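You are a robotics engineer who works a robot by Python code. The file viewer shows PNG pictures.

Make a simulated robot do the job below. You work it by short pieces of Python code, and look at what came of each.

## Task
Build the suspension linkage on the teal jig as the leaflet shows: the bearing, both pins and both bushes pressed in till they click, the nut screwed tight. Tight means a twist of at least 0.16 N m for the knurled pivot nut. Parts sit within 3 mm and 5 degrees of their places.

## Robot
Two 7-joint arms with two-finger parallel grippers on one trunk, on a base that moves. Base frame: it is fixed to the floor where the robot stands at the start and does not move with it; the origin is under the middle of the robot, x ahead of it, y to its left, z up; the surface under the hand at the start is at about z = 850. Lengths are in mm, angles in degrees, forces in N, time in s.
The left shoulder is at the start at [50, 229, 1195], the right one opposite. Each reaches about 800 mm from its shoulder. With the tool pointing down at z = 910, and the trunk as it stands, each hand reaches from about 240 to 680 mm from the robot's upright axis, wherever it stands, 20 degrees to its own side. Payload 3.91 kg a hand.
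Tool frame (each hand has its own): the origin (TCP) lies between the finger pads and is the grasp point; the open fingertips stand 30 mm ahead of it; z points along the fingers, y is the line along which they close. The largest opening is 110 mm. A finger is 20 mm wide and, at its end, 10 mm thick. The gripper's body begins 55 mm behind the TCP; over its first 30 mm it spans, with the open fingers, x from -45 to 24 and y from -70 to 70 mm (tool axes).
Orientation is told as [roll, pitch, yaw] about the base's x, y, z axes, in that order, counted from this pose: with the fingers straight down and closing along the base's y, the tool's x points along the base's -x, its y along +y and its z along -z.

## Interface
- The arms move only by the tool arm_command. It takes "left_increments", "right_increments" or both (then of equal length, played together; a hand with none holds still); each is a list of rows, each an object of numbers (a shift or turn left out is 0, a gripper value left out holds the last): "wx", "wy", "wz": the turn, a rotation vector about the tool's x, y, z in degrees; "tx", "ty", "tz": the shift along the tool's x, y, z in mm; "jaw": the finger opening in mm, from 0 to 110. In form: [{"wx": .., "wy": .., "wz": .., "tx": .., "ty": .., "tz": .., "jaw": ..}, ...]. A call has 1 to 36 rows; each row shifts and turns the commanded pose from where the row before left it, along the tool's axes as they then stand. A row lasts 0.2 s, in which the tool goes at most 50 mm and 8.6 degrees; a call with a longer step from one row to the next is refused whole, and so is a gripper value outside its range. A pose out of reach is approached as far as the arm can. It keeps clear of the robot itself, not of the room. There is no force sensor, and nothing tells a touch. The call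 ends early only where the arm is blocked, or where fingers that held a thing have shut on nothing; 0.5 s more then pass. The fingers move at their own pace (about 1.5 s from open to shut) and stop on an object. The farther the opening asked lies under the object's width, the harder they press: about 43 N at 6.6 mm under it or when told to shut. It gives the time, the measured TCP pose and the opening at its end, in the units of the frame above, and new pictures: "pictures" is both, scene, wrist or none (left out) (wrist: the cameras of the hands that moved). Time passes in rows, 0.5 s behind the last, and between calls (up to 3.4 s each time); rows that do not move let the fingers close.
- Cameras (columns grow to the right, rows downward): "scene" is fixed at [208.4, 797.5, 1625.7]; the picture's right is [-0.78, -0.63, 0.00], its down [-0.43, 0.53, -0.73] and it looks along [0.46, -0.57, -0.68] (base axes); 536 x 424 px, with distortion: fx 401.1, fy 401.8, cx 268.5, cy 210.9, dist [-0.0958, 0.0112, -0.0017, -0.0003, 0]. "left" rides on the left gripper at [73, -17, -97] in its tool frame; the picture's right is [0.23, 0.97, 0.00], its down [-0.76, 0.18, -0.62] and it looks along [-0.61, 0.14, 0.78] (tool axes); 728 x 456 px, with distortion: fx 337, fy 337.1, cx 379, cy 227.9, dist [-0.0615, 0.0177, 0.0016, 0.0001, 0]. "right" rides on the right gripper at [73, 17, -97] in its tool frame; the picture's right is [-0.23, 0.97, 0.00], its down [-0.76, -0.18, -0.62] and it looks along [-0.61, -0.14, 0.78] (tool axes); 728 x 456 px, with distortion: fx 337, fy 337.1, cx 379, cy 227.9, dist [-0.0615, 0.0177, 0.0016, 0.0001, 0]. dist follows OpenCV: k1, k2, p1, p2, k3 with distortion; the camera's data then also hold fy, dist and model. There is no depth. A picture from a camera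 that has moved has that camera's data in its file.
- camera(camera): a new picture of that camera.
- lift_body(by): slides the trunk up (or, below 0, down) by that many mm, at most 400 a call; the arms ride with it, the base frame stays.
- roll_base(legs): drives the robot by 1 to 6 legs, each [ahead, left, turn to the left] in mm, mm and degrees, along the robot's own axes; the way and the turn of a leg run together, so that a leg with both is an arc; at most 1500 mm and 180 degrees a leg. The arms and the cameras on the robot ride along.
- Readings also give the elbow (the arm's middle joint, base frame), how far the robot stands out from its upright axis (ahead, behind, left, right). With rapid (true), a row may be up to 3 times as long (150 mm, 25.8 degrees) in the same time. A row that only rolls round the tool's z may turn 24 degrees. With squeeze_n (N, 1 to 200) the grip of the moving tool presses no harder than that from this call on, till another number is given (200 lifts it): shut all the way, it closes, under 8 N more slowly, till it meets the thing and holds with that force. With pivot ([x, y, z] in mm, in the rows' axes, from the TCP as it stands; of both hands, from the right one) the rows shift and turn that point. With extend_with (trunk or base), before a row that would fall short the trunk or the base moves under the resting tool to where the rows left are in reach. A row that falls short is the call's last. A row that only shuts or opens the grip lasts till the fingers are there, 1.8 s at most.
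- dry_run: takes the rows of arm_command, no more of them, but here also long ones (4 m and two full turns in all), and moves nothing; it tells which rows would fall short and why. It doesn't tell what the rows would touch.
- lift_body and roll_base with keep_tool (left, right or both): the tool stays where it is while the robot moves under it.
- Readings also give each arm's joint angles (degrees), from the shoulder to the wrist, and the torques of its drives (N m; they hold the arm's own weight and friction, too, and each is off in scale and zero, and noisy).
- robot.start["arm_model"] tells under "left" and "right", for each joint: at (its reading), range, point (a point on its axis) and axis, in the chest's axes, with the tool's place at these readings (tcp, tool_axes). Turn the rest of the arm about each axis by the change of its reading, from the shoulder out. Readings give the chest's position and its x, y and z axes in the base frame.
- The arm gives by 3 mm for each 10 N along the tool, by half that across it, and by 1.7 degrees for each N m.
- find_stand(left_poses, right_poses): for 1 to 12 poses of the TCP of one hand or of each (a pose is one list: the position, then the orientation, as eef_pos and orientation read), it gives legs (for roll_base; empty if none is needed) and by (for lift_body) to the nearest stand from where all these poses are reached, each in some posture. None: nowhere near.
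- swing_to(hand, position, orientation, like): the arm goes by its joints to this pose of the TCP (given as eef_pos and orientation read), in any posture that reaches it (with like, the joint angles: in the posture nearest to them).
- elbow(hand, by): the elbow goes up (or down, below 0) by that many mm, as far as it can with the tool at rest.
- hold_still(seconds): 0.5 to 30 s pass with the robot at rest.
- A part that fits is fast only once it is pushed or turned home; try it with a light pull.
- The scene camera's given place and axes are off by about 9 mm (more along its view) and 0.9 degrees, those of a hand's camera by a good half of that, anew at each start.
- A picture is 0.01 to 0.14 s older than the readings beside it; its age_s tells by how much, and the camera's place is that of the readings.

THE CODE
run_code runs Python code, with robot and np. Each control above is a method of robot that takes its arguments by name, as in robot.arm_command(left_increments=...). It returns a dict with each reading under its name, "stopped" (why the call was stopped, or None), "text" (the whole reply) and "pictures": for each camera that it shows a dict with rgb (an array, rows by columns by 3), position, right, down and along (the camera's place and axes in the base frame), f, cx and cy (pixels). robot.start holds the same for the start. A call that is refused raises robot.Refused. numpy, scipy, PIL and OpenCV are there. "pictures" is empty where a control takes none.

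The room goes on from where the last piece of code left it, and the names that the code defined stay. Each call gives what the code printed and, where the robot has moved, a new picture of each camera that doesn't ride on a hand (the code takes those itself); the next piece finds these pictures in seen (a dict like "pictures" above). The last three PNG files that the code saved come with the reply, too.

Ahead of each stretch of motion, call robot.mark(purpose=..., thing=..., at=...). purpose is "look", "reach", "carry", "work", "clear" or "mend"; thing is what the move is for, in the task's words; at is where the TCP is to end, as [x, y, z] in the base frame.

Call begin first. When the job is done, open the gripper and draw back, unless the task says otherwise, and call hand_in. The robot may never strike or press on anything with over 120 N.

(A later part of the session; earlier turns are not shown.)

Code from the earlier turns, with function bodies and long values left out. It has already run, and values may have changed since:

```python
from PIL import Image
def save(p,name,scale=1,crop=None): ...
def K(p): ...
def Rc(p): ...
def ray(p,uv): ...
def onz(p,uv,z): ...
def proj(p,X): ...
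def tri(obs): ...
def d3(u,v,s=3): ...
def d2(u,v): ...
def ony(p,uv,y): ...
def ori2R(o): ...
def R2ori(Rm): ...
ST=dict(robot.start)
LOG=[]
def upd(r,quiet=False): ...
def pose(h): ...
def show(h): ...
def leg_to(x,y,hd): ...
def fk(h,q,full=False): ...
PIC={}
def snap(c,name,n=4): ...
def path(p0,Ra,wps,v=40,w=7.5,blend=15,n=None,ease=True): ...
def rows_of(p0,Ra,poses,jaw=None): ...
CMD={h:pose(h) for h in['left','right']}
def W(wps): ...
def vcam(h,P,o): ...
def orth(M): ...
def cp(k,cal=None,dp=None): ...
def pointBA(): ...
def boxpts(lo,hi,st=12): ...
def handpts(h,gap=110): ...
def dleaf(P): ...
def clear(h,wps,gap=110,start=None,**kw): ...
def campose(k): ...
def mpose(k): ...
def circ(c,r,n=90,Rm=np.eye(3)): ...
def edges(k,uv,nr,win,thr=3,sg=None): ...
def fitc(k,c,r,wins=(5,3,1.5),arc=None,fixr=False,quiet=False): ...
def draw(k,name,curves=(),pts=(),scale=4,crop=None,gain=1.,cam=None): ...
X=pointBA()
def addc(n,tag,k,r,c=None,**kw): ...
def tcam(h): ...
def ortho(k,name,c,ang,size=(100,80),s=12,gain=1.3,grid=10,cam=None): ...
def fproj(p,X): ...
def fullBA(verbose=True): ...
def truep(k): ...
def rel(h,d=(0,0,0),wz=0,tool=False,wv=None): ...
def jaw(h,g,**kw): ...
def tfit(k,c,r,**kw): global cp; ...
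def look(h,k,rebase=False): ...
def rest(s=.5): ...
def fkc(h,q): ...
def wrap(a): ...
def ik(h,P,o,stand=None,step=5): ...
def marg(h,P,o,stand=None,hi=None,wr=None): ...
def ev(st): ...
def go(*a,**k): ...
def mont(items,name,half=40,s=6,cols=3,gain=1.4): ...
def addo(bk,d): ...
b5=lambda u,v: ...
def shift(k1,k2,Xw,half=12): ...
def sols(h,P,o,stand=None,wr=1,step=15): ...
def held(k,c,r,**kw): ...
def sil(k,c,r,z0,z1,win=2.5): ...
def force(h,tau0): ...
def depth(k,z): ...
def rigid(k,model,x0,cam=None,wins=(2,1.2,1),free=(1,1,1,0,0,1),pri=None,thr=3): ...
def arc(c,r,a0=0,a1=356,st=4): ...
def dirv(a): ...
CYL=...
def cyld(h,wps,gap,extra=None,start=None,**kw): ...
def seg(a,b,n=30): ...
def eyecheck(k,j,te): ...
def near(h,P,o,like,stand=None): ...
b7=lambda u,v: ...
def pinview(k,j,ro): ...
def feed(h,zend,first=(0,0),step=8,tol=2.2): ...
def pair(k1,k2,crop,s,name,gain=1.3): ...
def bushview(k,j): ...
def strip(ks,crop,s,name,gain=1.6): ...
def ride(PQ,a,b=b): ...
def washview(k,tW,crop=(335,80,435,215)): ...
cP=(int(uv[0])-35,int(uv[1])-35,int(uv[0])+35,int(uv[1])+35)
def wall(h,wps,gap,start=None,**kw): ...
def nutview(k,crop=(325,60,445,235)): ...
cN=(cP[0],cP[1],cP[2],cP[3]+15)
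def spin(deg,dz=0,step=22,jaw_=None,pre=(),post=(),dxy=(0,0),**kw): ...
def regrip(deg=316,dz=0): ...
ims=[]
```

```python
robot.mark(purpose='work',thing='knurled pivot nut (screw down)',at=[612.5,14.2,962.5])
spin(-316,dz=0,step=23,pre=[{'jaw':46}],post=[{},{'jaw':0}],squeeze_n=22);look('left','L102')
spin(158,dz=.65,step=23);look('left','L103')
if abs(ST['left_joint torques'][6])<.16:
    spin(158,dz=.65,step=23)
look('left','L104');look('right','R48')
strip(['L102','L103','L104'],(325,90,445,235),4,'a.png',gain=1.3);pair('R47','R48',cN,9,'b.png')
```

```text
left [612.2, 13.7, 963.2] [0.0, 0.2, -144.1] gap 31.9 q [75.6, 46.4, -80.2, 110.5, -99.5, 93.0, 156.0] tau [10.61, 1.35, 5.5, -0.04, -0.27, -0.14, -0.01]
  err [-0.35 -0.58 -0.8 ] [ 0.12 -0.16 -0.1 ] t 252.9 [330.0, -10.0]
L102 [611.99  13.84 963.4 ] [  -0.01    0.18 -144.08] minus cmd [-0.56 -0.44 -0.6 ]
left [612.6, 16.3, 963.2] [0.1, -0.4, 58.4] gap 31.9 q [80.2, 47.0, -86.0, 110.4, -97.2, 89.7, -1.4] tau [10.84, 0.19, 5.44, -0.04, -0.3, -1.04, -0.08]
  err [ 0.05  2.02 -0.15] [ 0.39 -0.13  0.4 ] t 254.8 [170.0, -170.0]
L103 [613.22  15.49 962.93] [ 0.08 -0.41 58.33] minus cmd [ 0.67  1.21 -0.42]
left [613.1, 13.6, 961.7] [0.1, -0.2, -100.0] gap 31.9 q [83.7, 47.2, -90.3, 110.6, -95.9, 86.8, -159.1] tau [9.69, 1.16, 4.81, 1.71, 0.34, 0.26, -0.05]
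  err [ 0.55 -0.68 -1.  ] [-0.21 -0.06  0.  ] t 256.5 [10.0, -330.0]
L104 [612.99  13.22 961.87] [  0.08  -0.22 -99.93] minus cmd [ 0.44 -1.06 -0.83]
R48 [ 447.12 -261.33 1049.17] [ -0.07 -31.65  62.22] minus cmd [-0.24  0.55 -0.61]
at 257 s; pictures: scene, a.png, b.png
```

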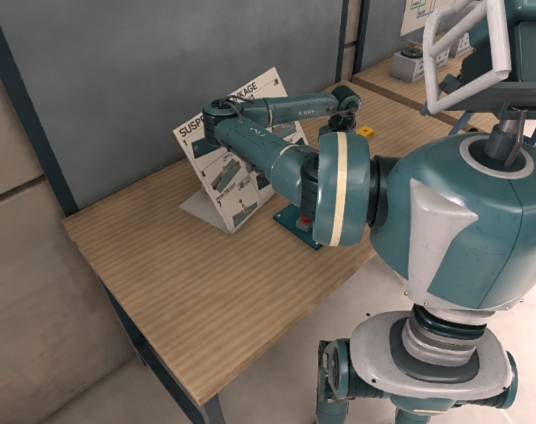

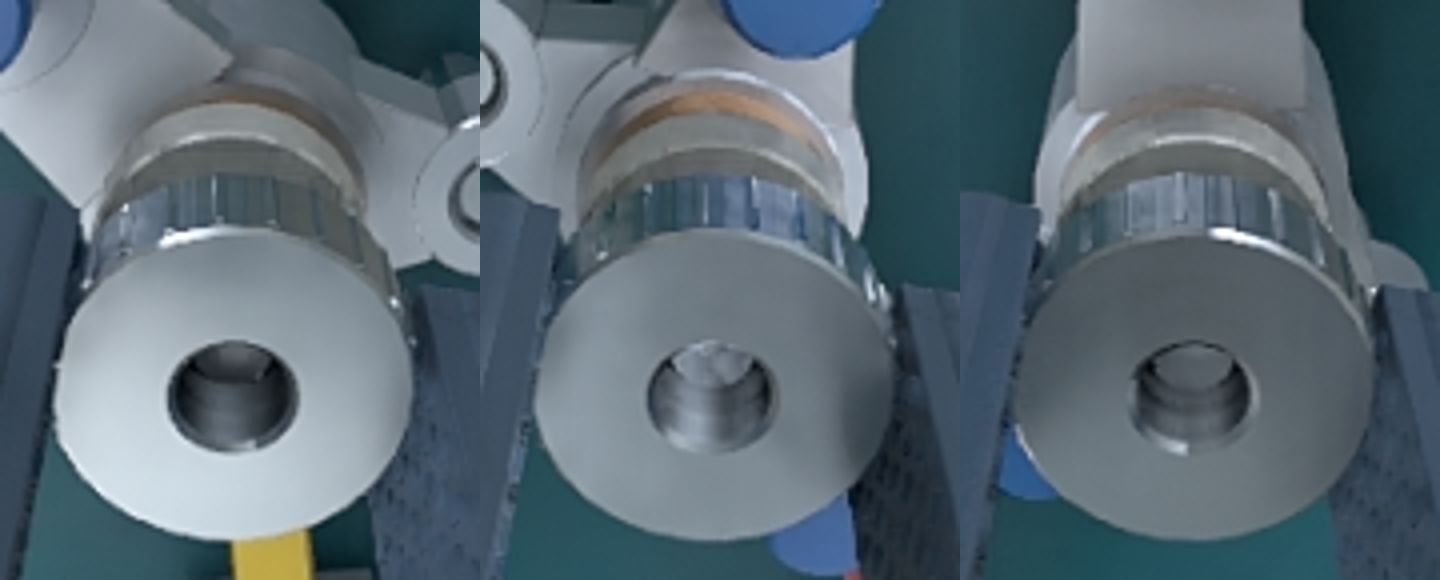

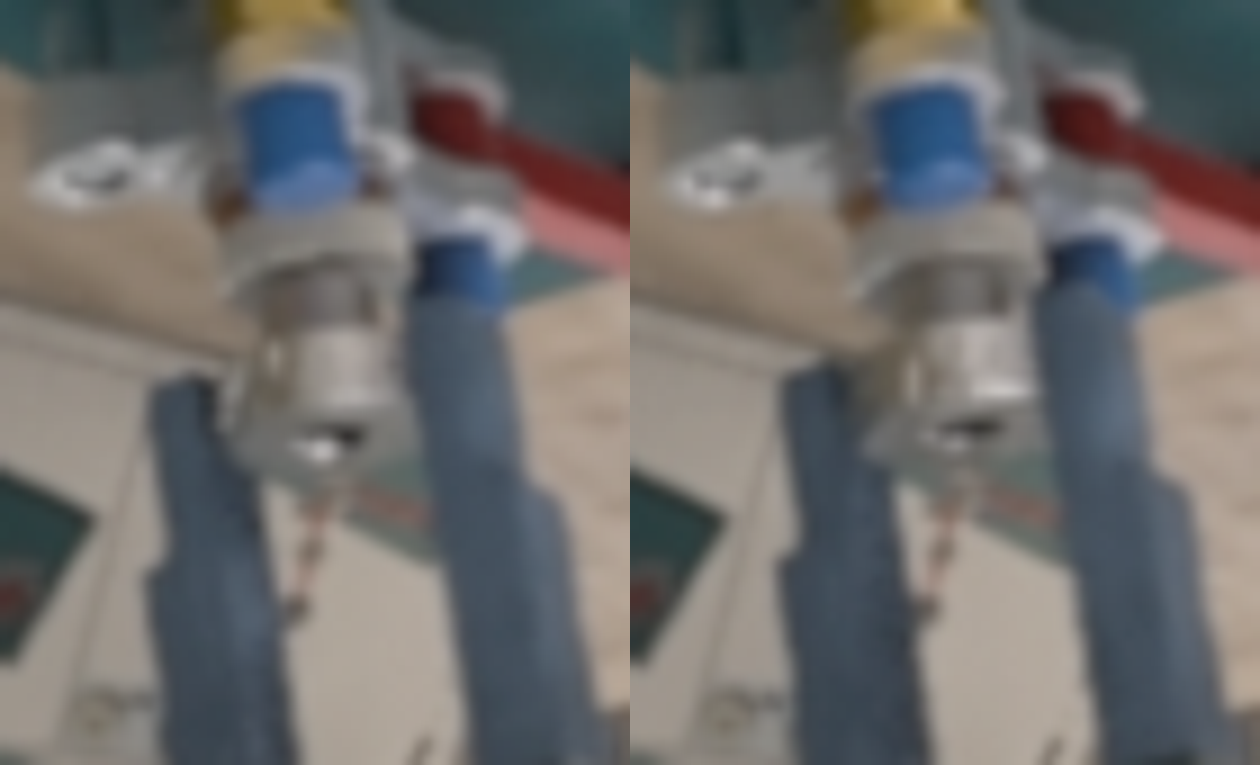

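```python
robot.mark(purpose='work',thing='knurled pivot nut (tighten)',at=[612.5,14.2,961.5])
spin(-316,dz=0,step=23,pre=[{'jaw':46}],post=[{},{'jaw':0}]);look('left','L105')
done=0;ks=['L105']
for a_ in(136,45,45,45,45):
    spin(a_,dz=a_/240,step=23 if a_>50 else 15);done+=a_
    k='L105_%d'%done;look('left',k);ks.append(k)
    if abs(ST['left_joint torques'][6])>.15 or ST['stopped']:break
look('right','R49')
strip(ks[-3:],(325,90,445,235),4,'a.png',gain=1.3);pair('R48','R49',cN,9,'b.png');print(done)
```

```text
left [611.0, 14.2, 961.9] [-0.1, 0.2, -143.8] gap 33.0 q [76.5, 46.6, -81.3, 110.4, -99.1, 92.3, 156.3] tau [10.47, 1.23, 5.42, -0.2, -0.27, -0.22, -0.01]
  err [-1.55 -0.08 -0.8 ] [ 0.2 -0.1  0.2] t 261.3 [330.0, -10.0]
L105 [611.75  13.83 961.78] [  -0.04    0.2  -143.76] minus cmd [-0.8  -0.45 -0.92]
left [612.8, 14.4, 962.1] [-0.2, -0.3, 80.3] gap 33.0 q [79.8, 47.0, -85.5, 110.5, -97.6, 89.8, 20.6] tau [10.19, -0.61, 4.93, -0.16, -0.26, -1.04, -0.04]
  err [ 0.25  0.12 -0.03] [ 0.26 -0.25  0.3 ] t 262.9 [190.0, -150.0]
L105_136 [612.78  14.36 962.21] [-0.09 -0.24 80.23] minus cmd [0.23 0.08 0.08]
left [613.0, 14.3, 961.9] [0.1, -0.1, 35.8] gap 33.0 q [81.8, 47.2, -88.1, 110.5, -96.6, 88.2, -23.8] tau [9.78, 0.61, 5.24, -0.63, -0.36, -0.43, -0.33]
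  err [ 0.45  0.02 -0.05] [ 0.14 -0.02  0.8 ] t 263.9 [140.0, -200.0]
L105_181 [613.27  14.   961.56] [ 0.09 -0.13 35.78] minus cmd [ 0.73 -0.28 -0.39]
R49 [ 446.68 -260.85 1049.56] [ -0.1  -31.64  62.28] minus cmd [-0.68  1.03 -0.23]
181
at 264 s; pictures: scene, a.png, b.png
```

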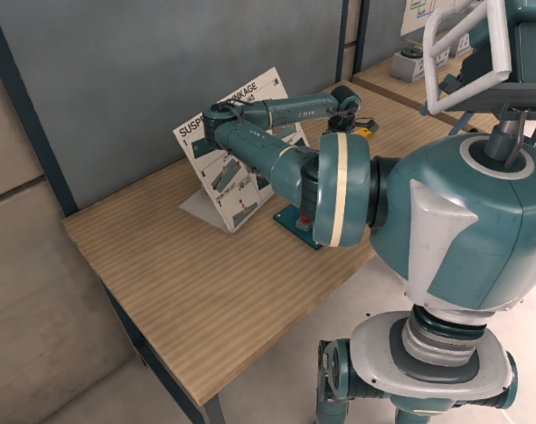

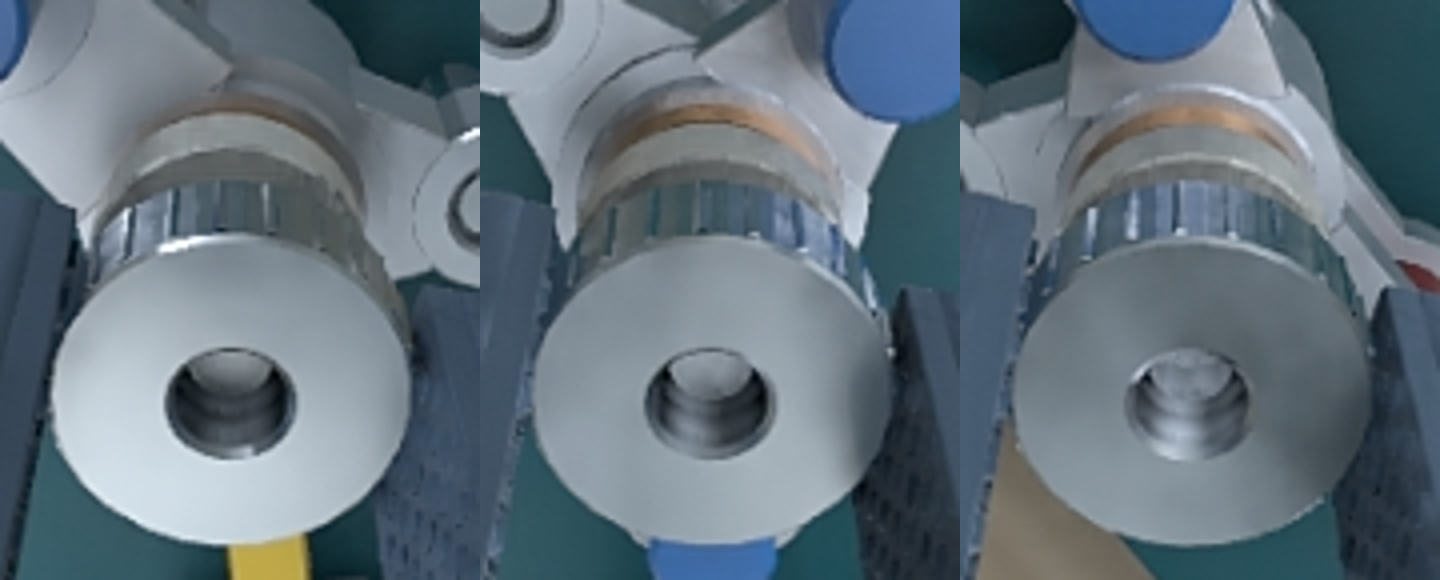

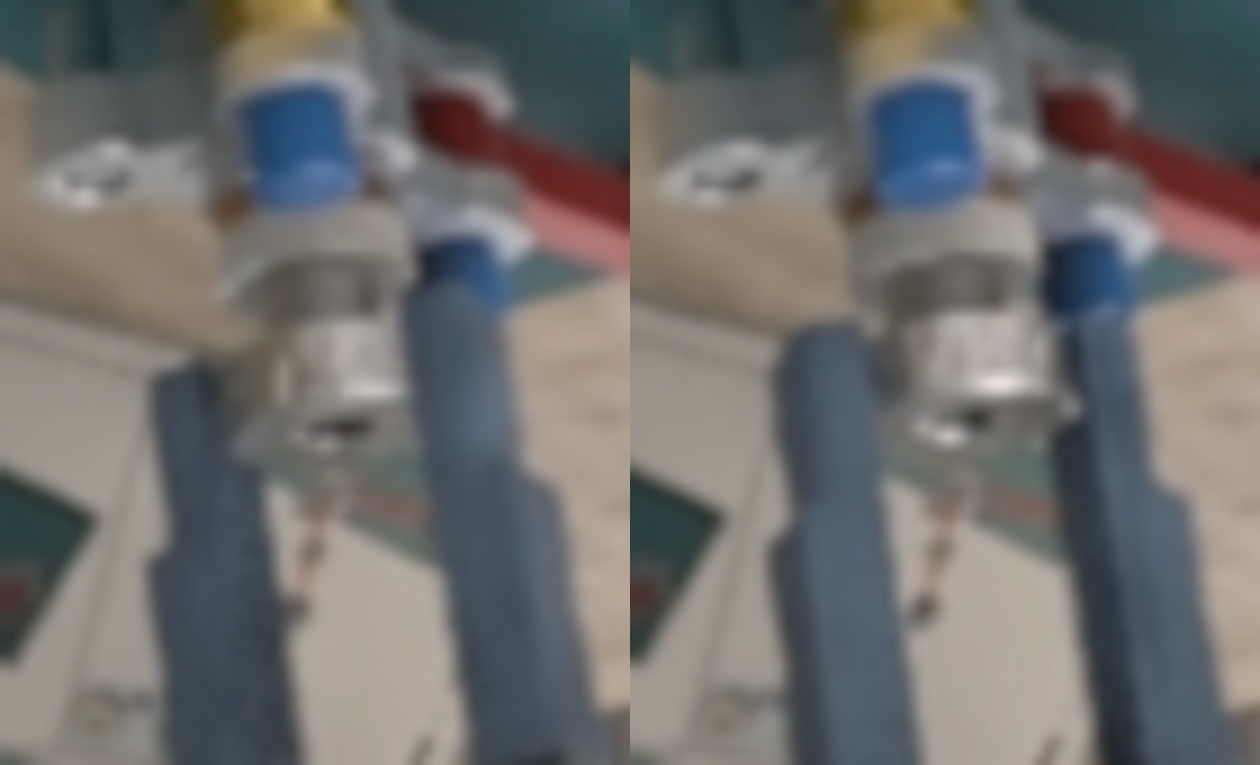

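```python
rest();print(ST['left_joint torques'],ST['left_orientation'])
spin(4,dz=0,step=2);look('left','L106')
rest();print(ST['left_joint torques'],ST['left_orientation'])
print('q7 baseline',np.mean([l['left_joint torques'][6] for l in LOG if 175<l['t']<228]),np.std([l['left_joint torques'][6] for l in LOG if 175<l['t']<228]))
ims=[]
for k in('L105_136','L105_181','L106'):
    ims.append(np.array(Image.fromarray(PIC[k]['rgb']).crop((335,115,435,165)).resize((900,450),Image.BICUBIC)))
Image.fromarray(np.vstack(ims)).save('a.png')
```

```text
[10.15, 0.78, 5.2, -0.28, -0.41, -0.42, -0.28] [0.1, -0.1, 35.7]
left [612.7, 13.9, 961.8] [0.4, 0.1, 31.8] gap 33.4 q [81.8, 47.1, -88.0, 110.3, -96.3, 88.2, -27.8] tau [10.83, 0.41, 5.43, -0.41, -0.41, -0.15, -0.34]
  err [ 0.15 -0.38 -0.15] [0.29 0.29 0.8 ] t 265.1 [140.0, -200.0]
L106 [612.73  13.78 961.95] [ 0.3   0.07 31.79] minus cmd [ 0.18 -0.5   0.01]
[10.78, 0.72, 5.59, -0.26, -0.44, -0.23, -0.29] [0.3, 0.1, 31.7]
q7 baseline -0.022058823529411766 0.027947367735115938
at 266 s; pictures: scene, a.png
```

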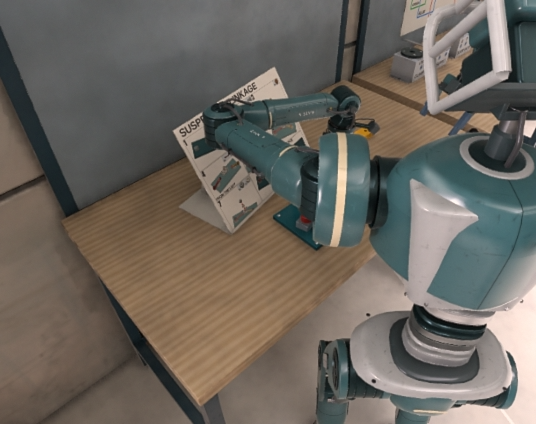

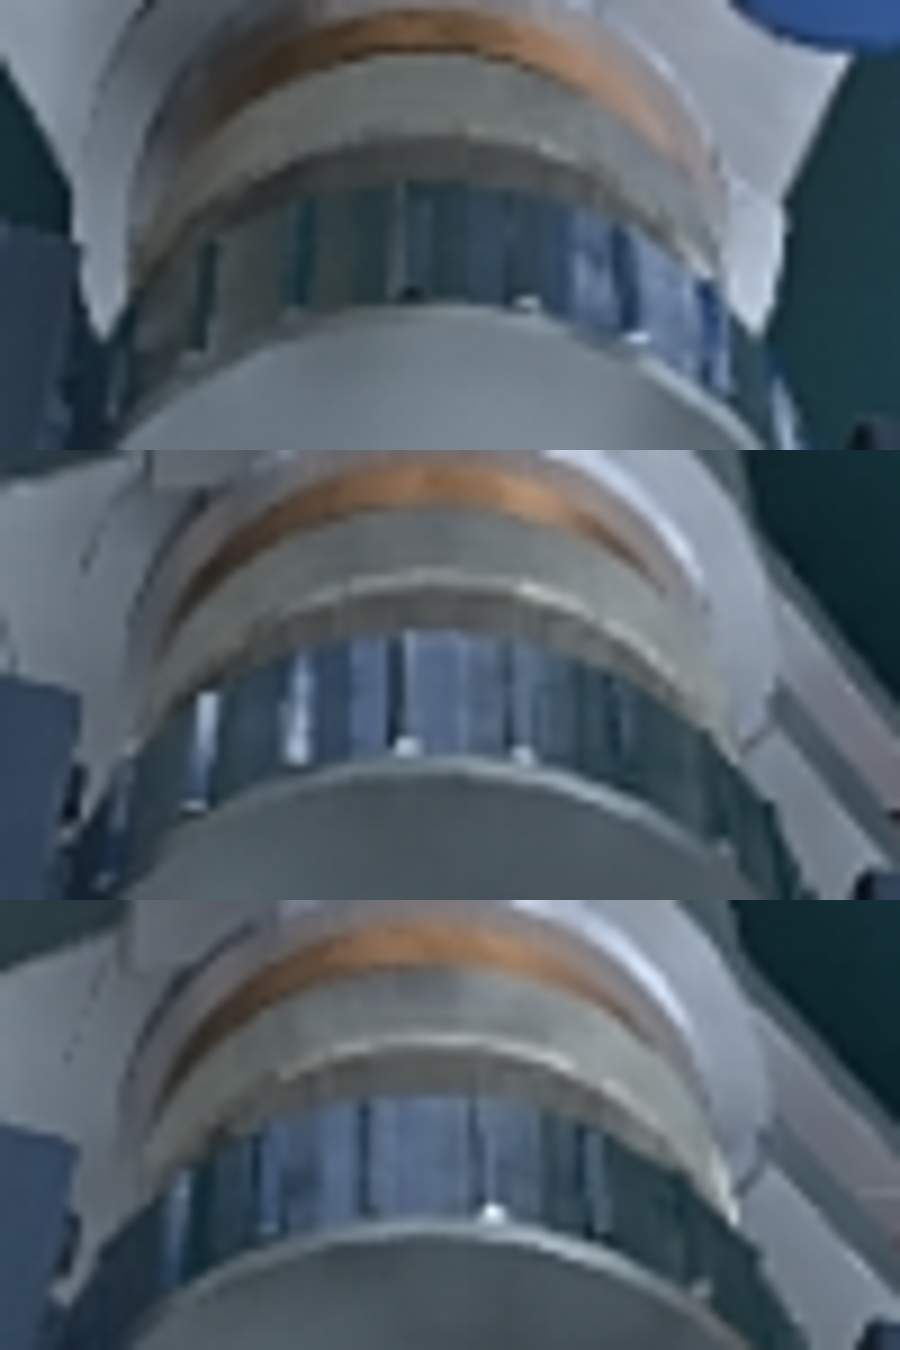

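```python
CYL['nut']=(613,14,17.5,946)
wp=[rel('left',[0,0,45]),((540,35,1085),R2ori(CMD['left'][1]))]
cyld('left',wp,56);clear('left',wp,56)
robot.mark(purpose='clear',thing='knurled pivot nut',at=[540,35,1085])
jaw('left',56);look('left','L107')
go(left=wp,blend=20)
look('left','L108');look('right','R50')
save(PIC['L108'],'a.png',3,(140,0,620,280));save(PIC['R50'],'b.png',6,(320,110,510,260))
strip(['L106','L107'],(315,70,455,235),5,'c.png',gain=1.3)
```

```text
{'post': 22.3, 'hub': 20.6, 'R': 24.9, 'Y': 29.7, 'D': 31.4, 'redB': 98.8, 'yelB': 85.7, 'pin1': 10.9, 'pin2': 20.7, 'bush2': 99.6, 'bush1': 86.6, 'washer': 15.2, 'nut': 10.0}
leaflet 142 other hand 186 zmin 933.0
left [612.9, 12.1, 962.0] [-0.2, 0.0, 31.2] gap 56.4 q [81.9, 47.1, -88.1, 110.5, -96.8, 88.1, -28.2] tau [10.14, 1.45, 5.07, 0.87, 0.04, -0.03, -0.07]
L107 [613.09  12.42 961.93] [-0.24  0.03 31.21] minus cmd [ 0.55 -1.86 -0.02]
left [540.6, 34.9, 1084.4] [-0.3, 0.0, 31.2] gap 56.4 q [93.9, 41.5, -78.5, 119.7, -80.6, 100.7, -12.3] tau [9.22, -0.43, 4.82, -1.73, 0.1, -0.04, -0.03]
  err [ 0.6 -0.1 -0.6] [-0.26 -0.15  0.2 ] rows 6 t 268.0
L108 [ 540.61   34.69 1084.95] [-0.34 -0.05 31.24] minus cmd [ 0.61 -0.31 -0.05]
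R50 [ 447.12 -261.04 1049.36] [ -0.08 -31.64  62.28] minus cmd [-0.24  0.84 -0.42]
at 268 s; pictures: scene, a.png, b.png, c.png
```

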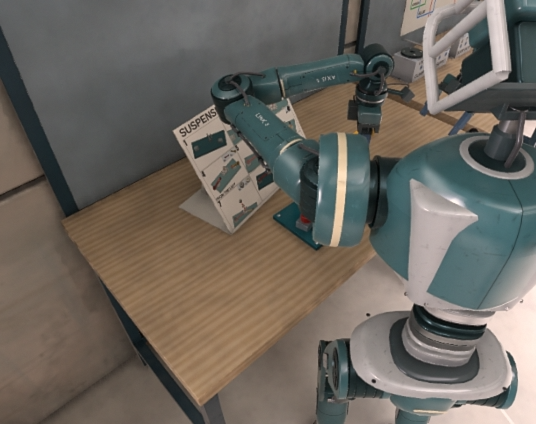

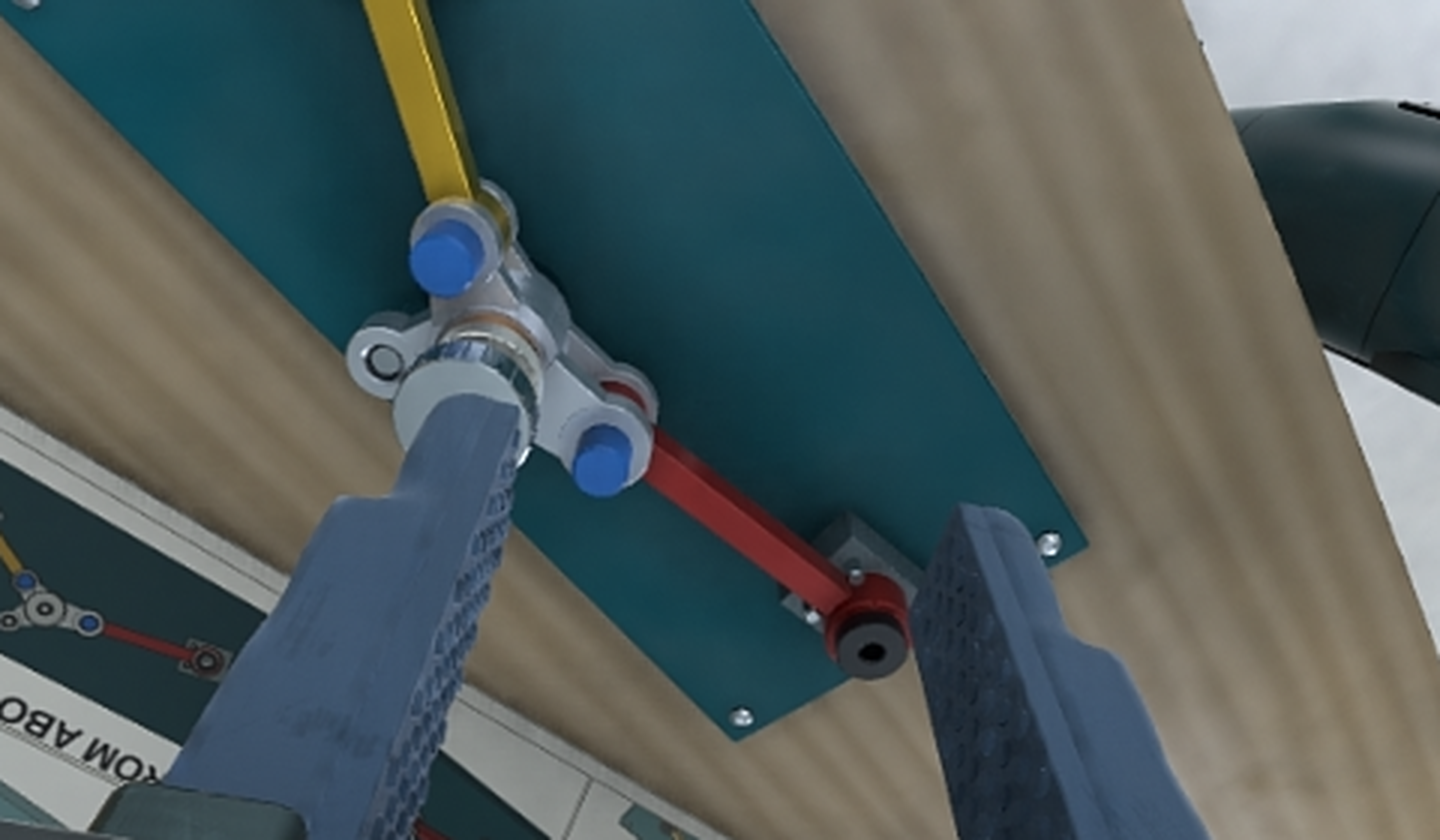

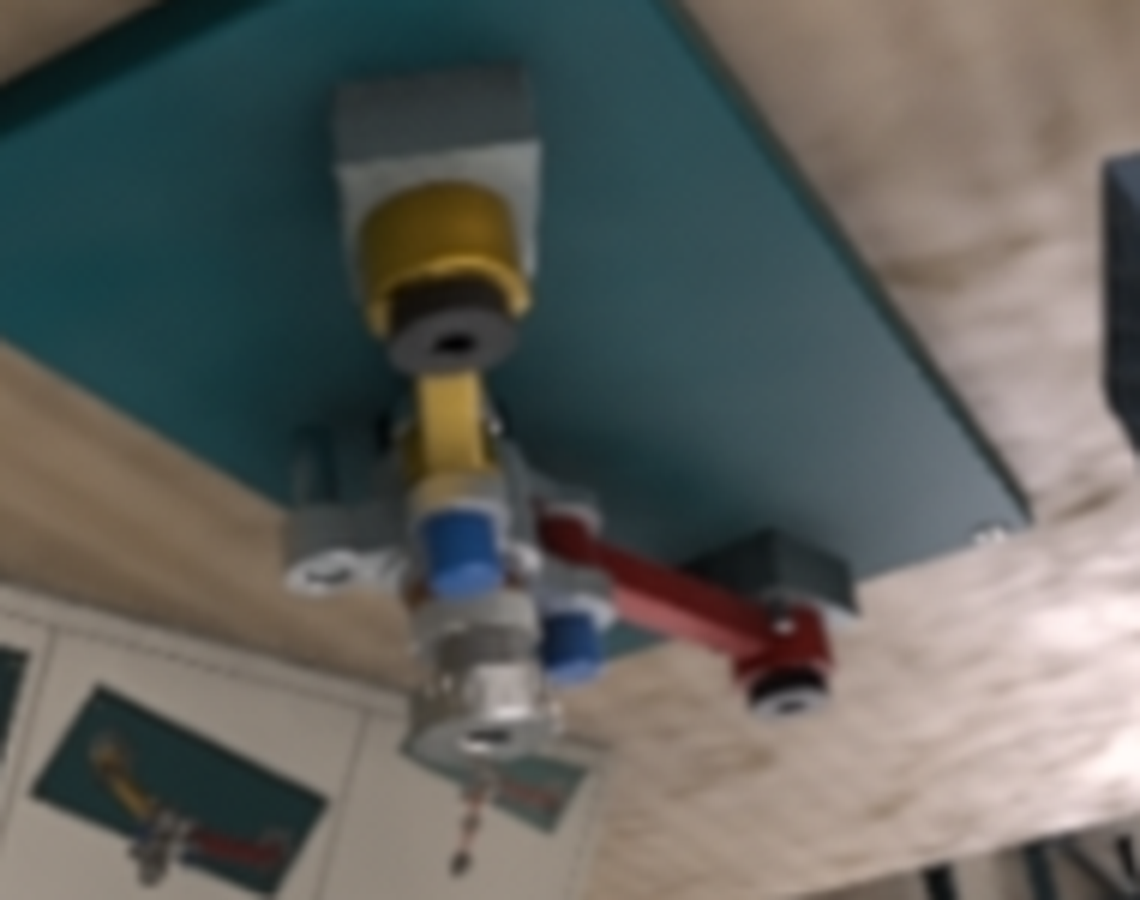

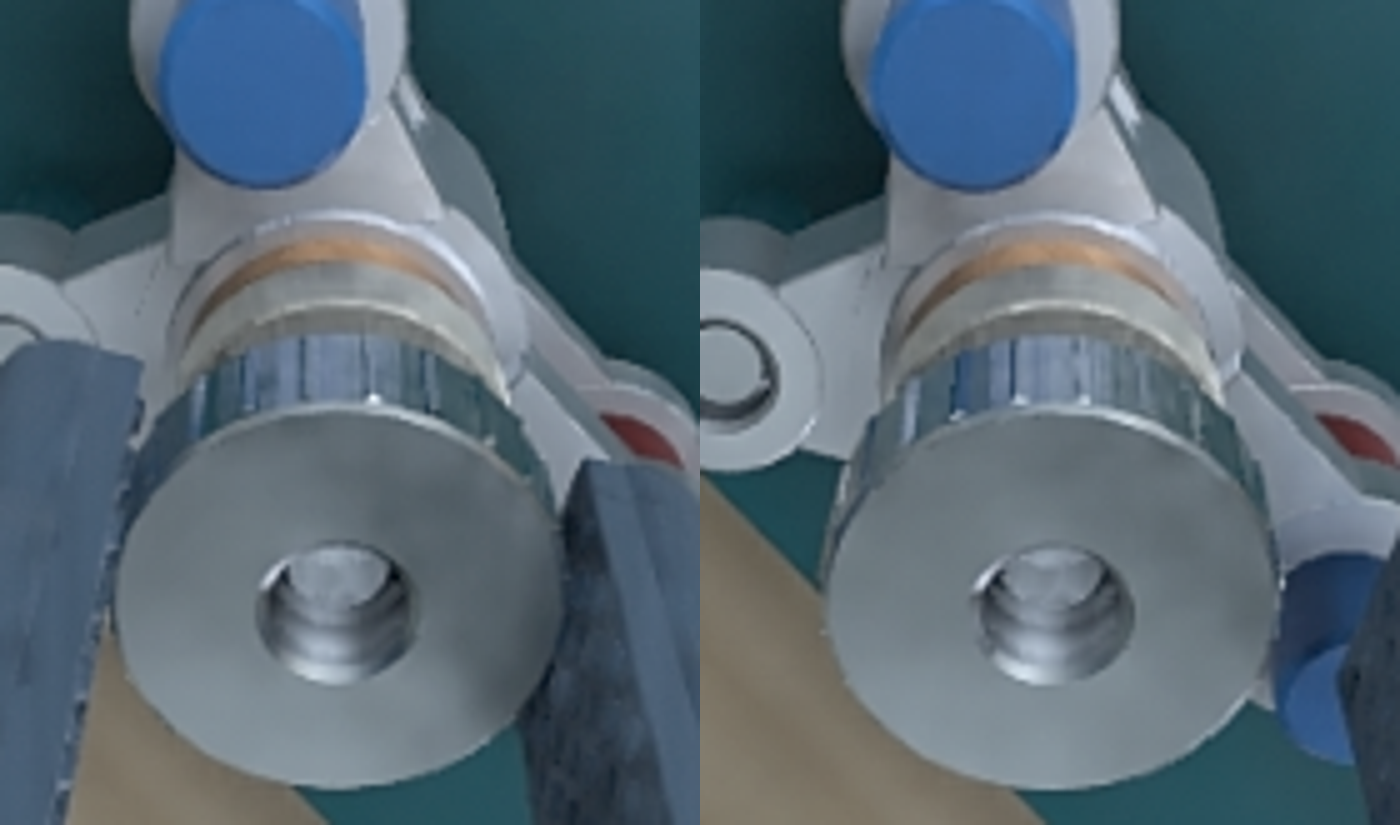

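```python
def off(k,big,p1,p2,pin):
    B=fitc(k,big,4.7,wins=(3,1.5,1),quiet=True)[0];m=(fitc(k,p1,1.8,wins=(3,1.5,1),quiet=True)[0]+fitc(k,p2,1.8,wins=(3,1.5,1),quiet=True)[0])/2
    u=(m-pin)[:2];u/=np.linalg.norm(u);v=(B-pin)[:2];print(k,'bush',B,'off peg line %.1f mm'%(u[0]*v[1]-u[1]*v[0]))
off('L73',(603.3,162.4,909.3),X['Rp1'],X['Rp2'],np.array([610.5,53.5,0]))
off('L83',(547.3,-81.3,909.3),X['Yp1']+[1,-1,0],X['Yp2']+[1,-1,0],np.array([596,-11.3,0]))
fitc('L108',(603.3,162.4,909.3),11.6,wins=(2,1.2,1));fitc('R50',(546.8,-80.6,909.3),11.8,wins=(2,1.2,1))
fitc('L108',(610.5,53.3,921.5),7.4,wins=(2,1.2,1));fitc('L108',(595.3,-10.8,919),7.4,wins=(2,1.2,1))
snap('scene','S10');pair('S0','S10',(0,0,536,424),1,'a.png',gain=1.2);save(PIC['R50'],'b.png',2);save(PIC['L108'],'c.png',2)
```

```text
L73 bush [603.21 162.71 909.3 ] off peg line -0.2 mm
L83 bush [547.6  -81.31 909.3 ] off peg line 1.7 mm
L108 c [602.53 162.01 909.3 ] r 11.71 n 77 rms 0.22
R50 c [546.47 -80.94 909.3 ] r 11.96 n 74 rms 0.27
L108 c [609.66  52.45 921.5 ] r 7.96 n 72 rms 0.16
L108 c [595.49 -11.59 919.  ] r 7.93 n 79 rms 0.18
at 268 s; pictures: a.png, b.png, c.png
```

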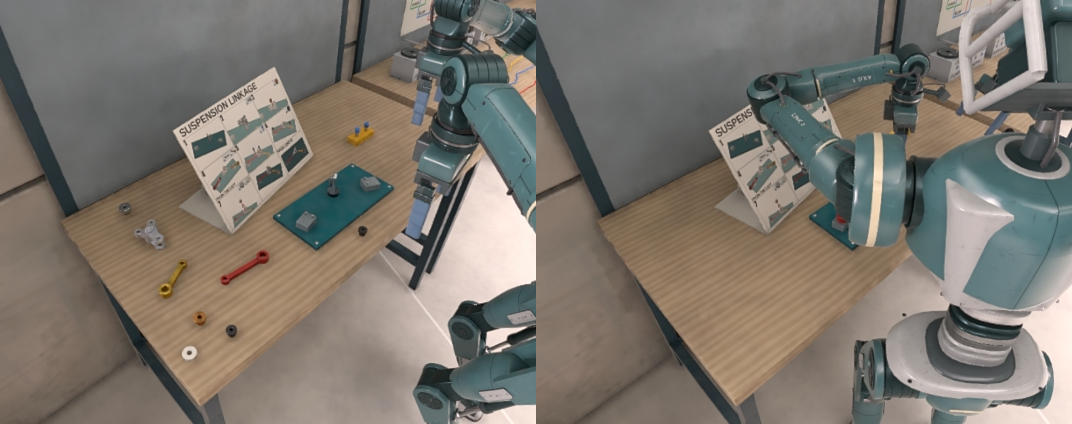

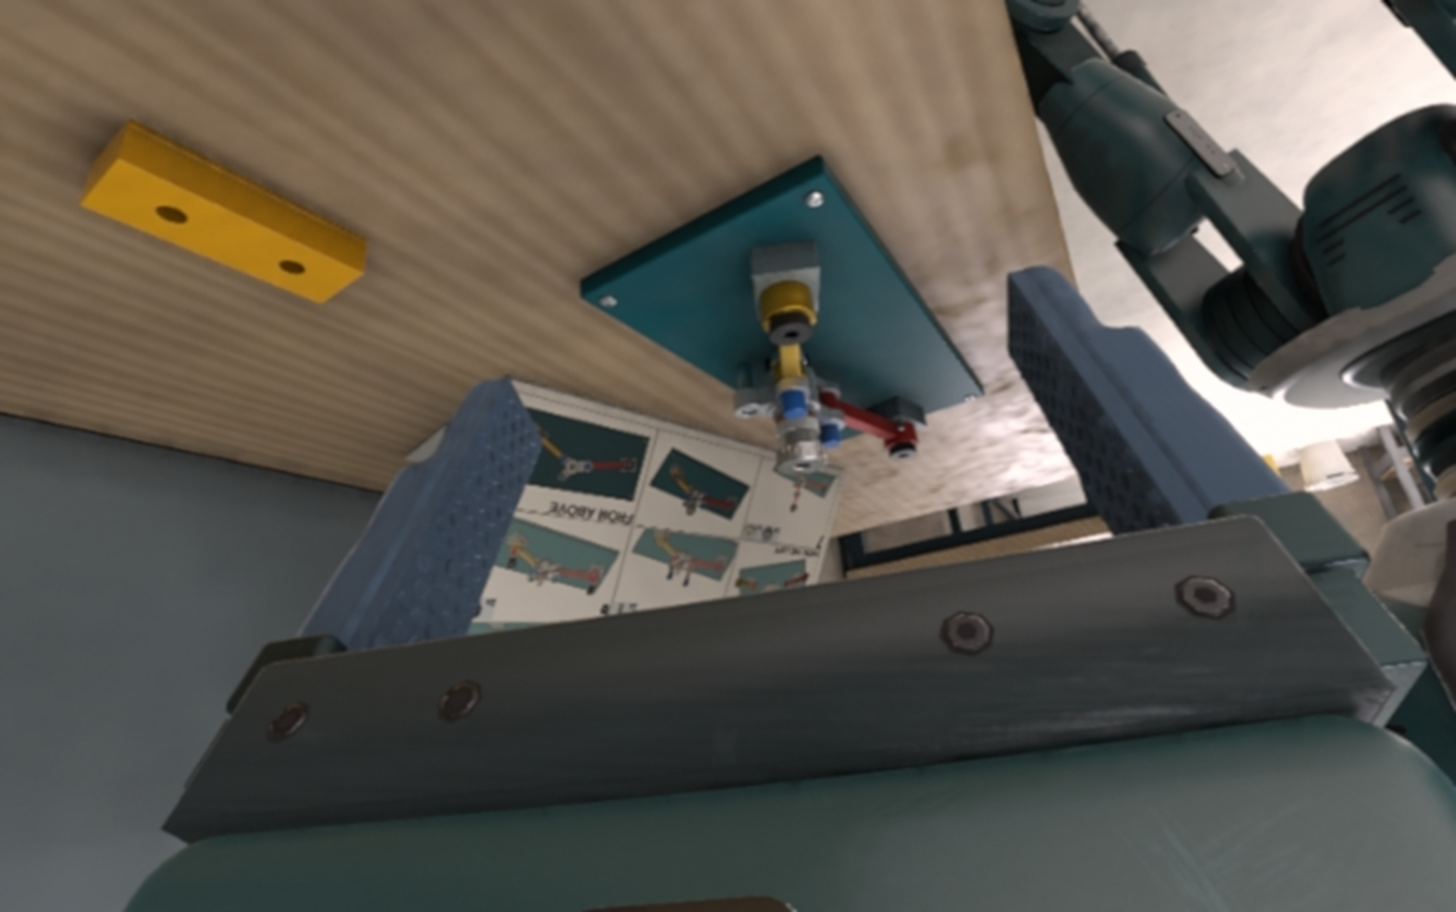

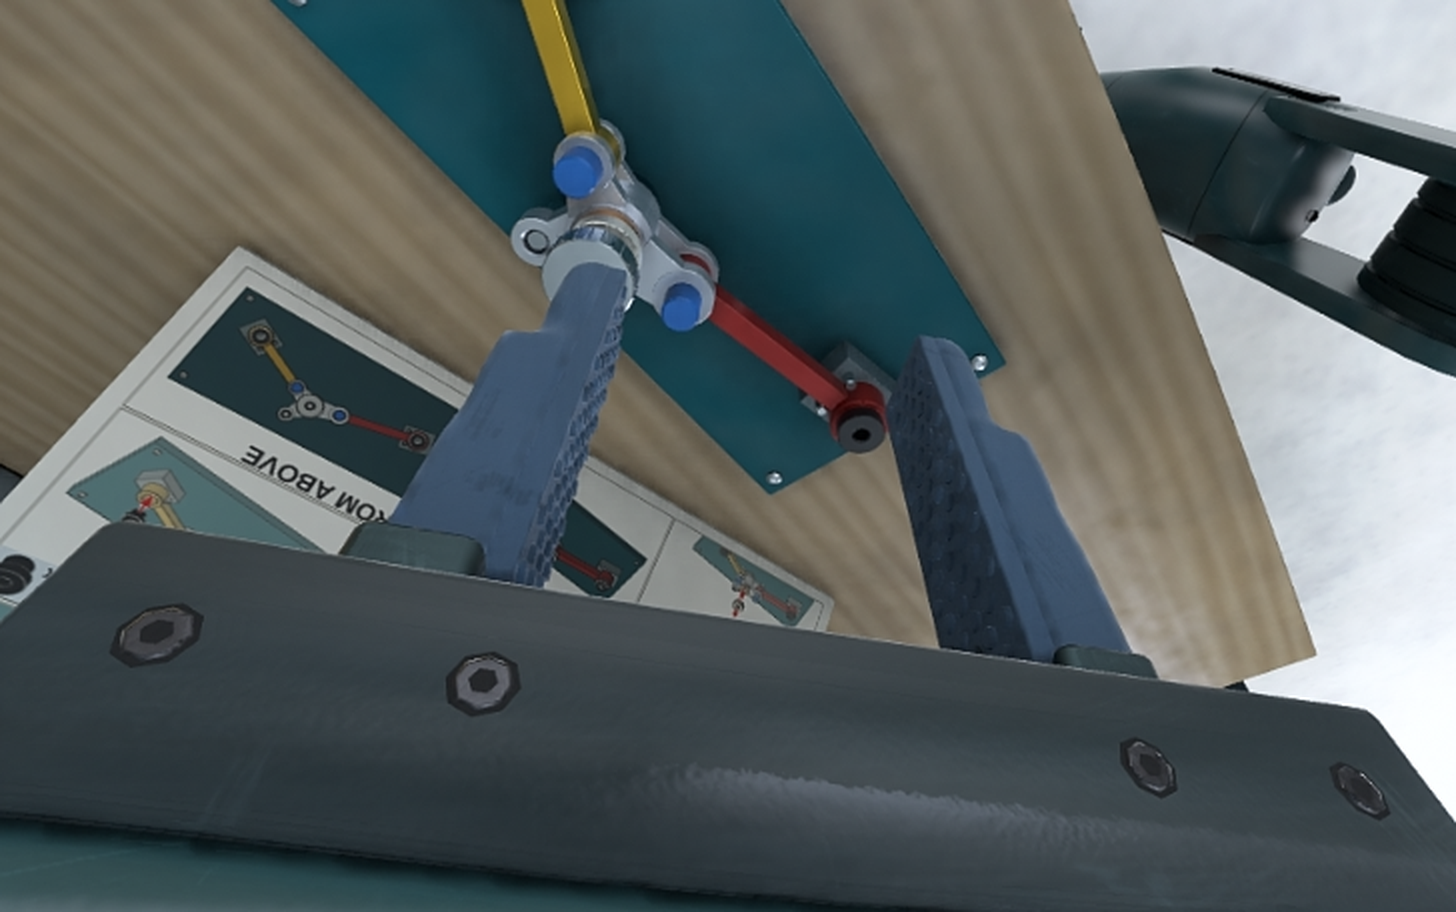

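Request:
hand_in()

```text
Handed in.
```

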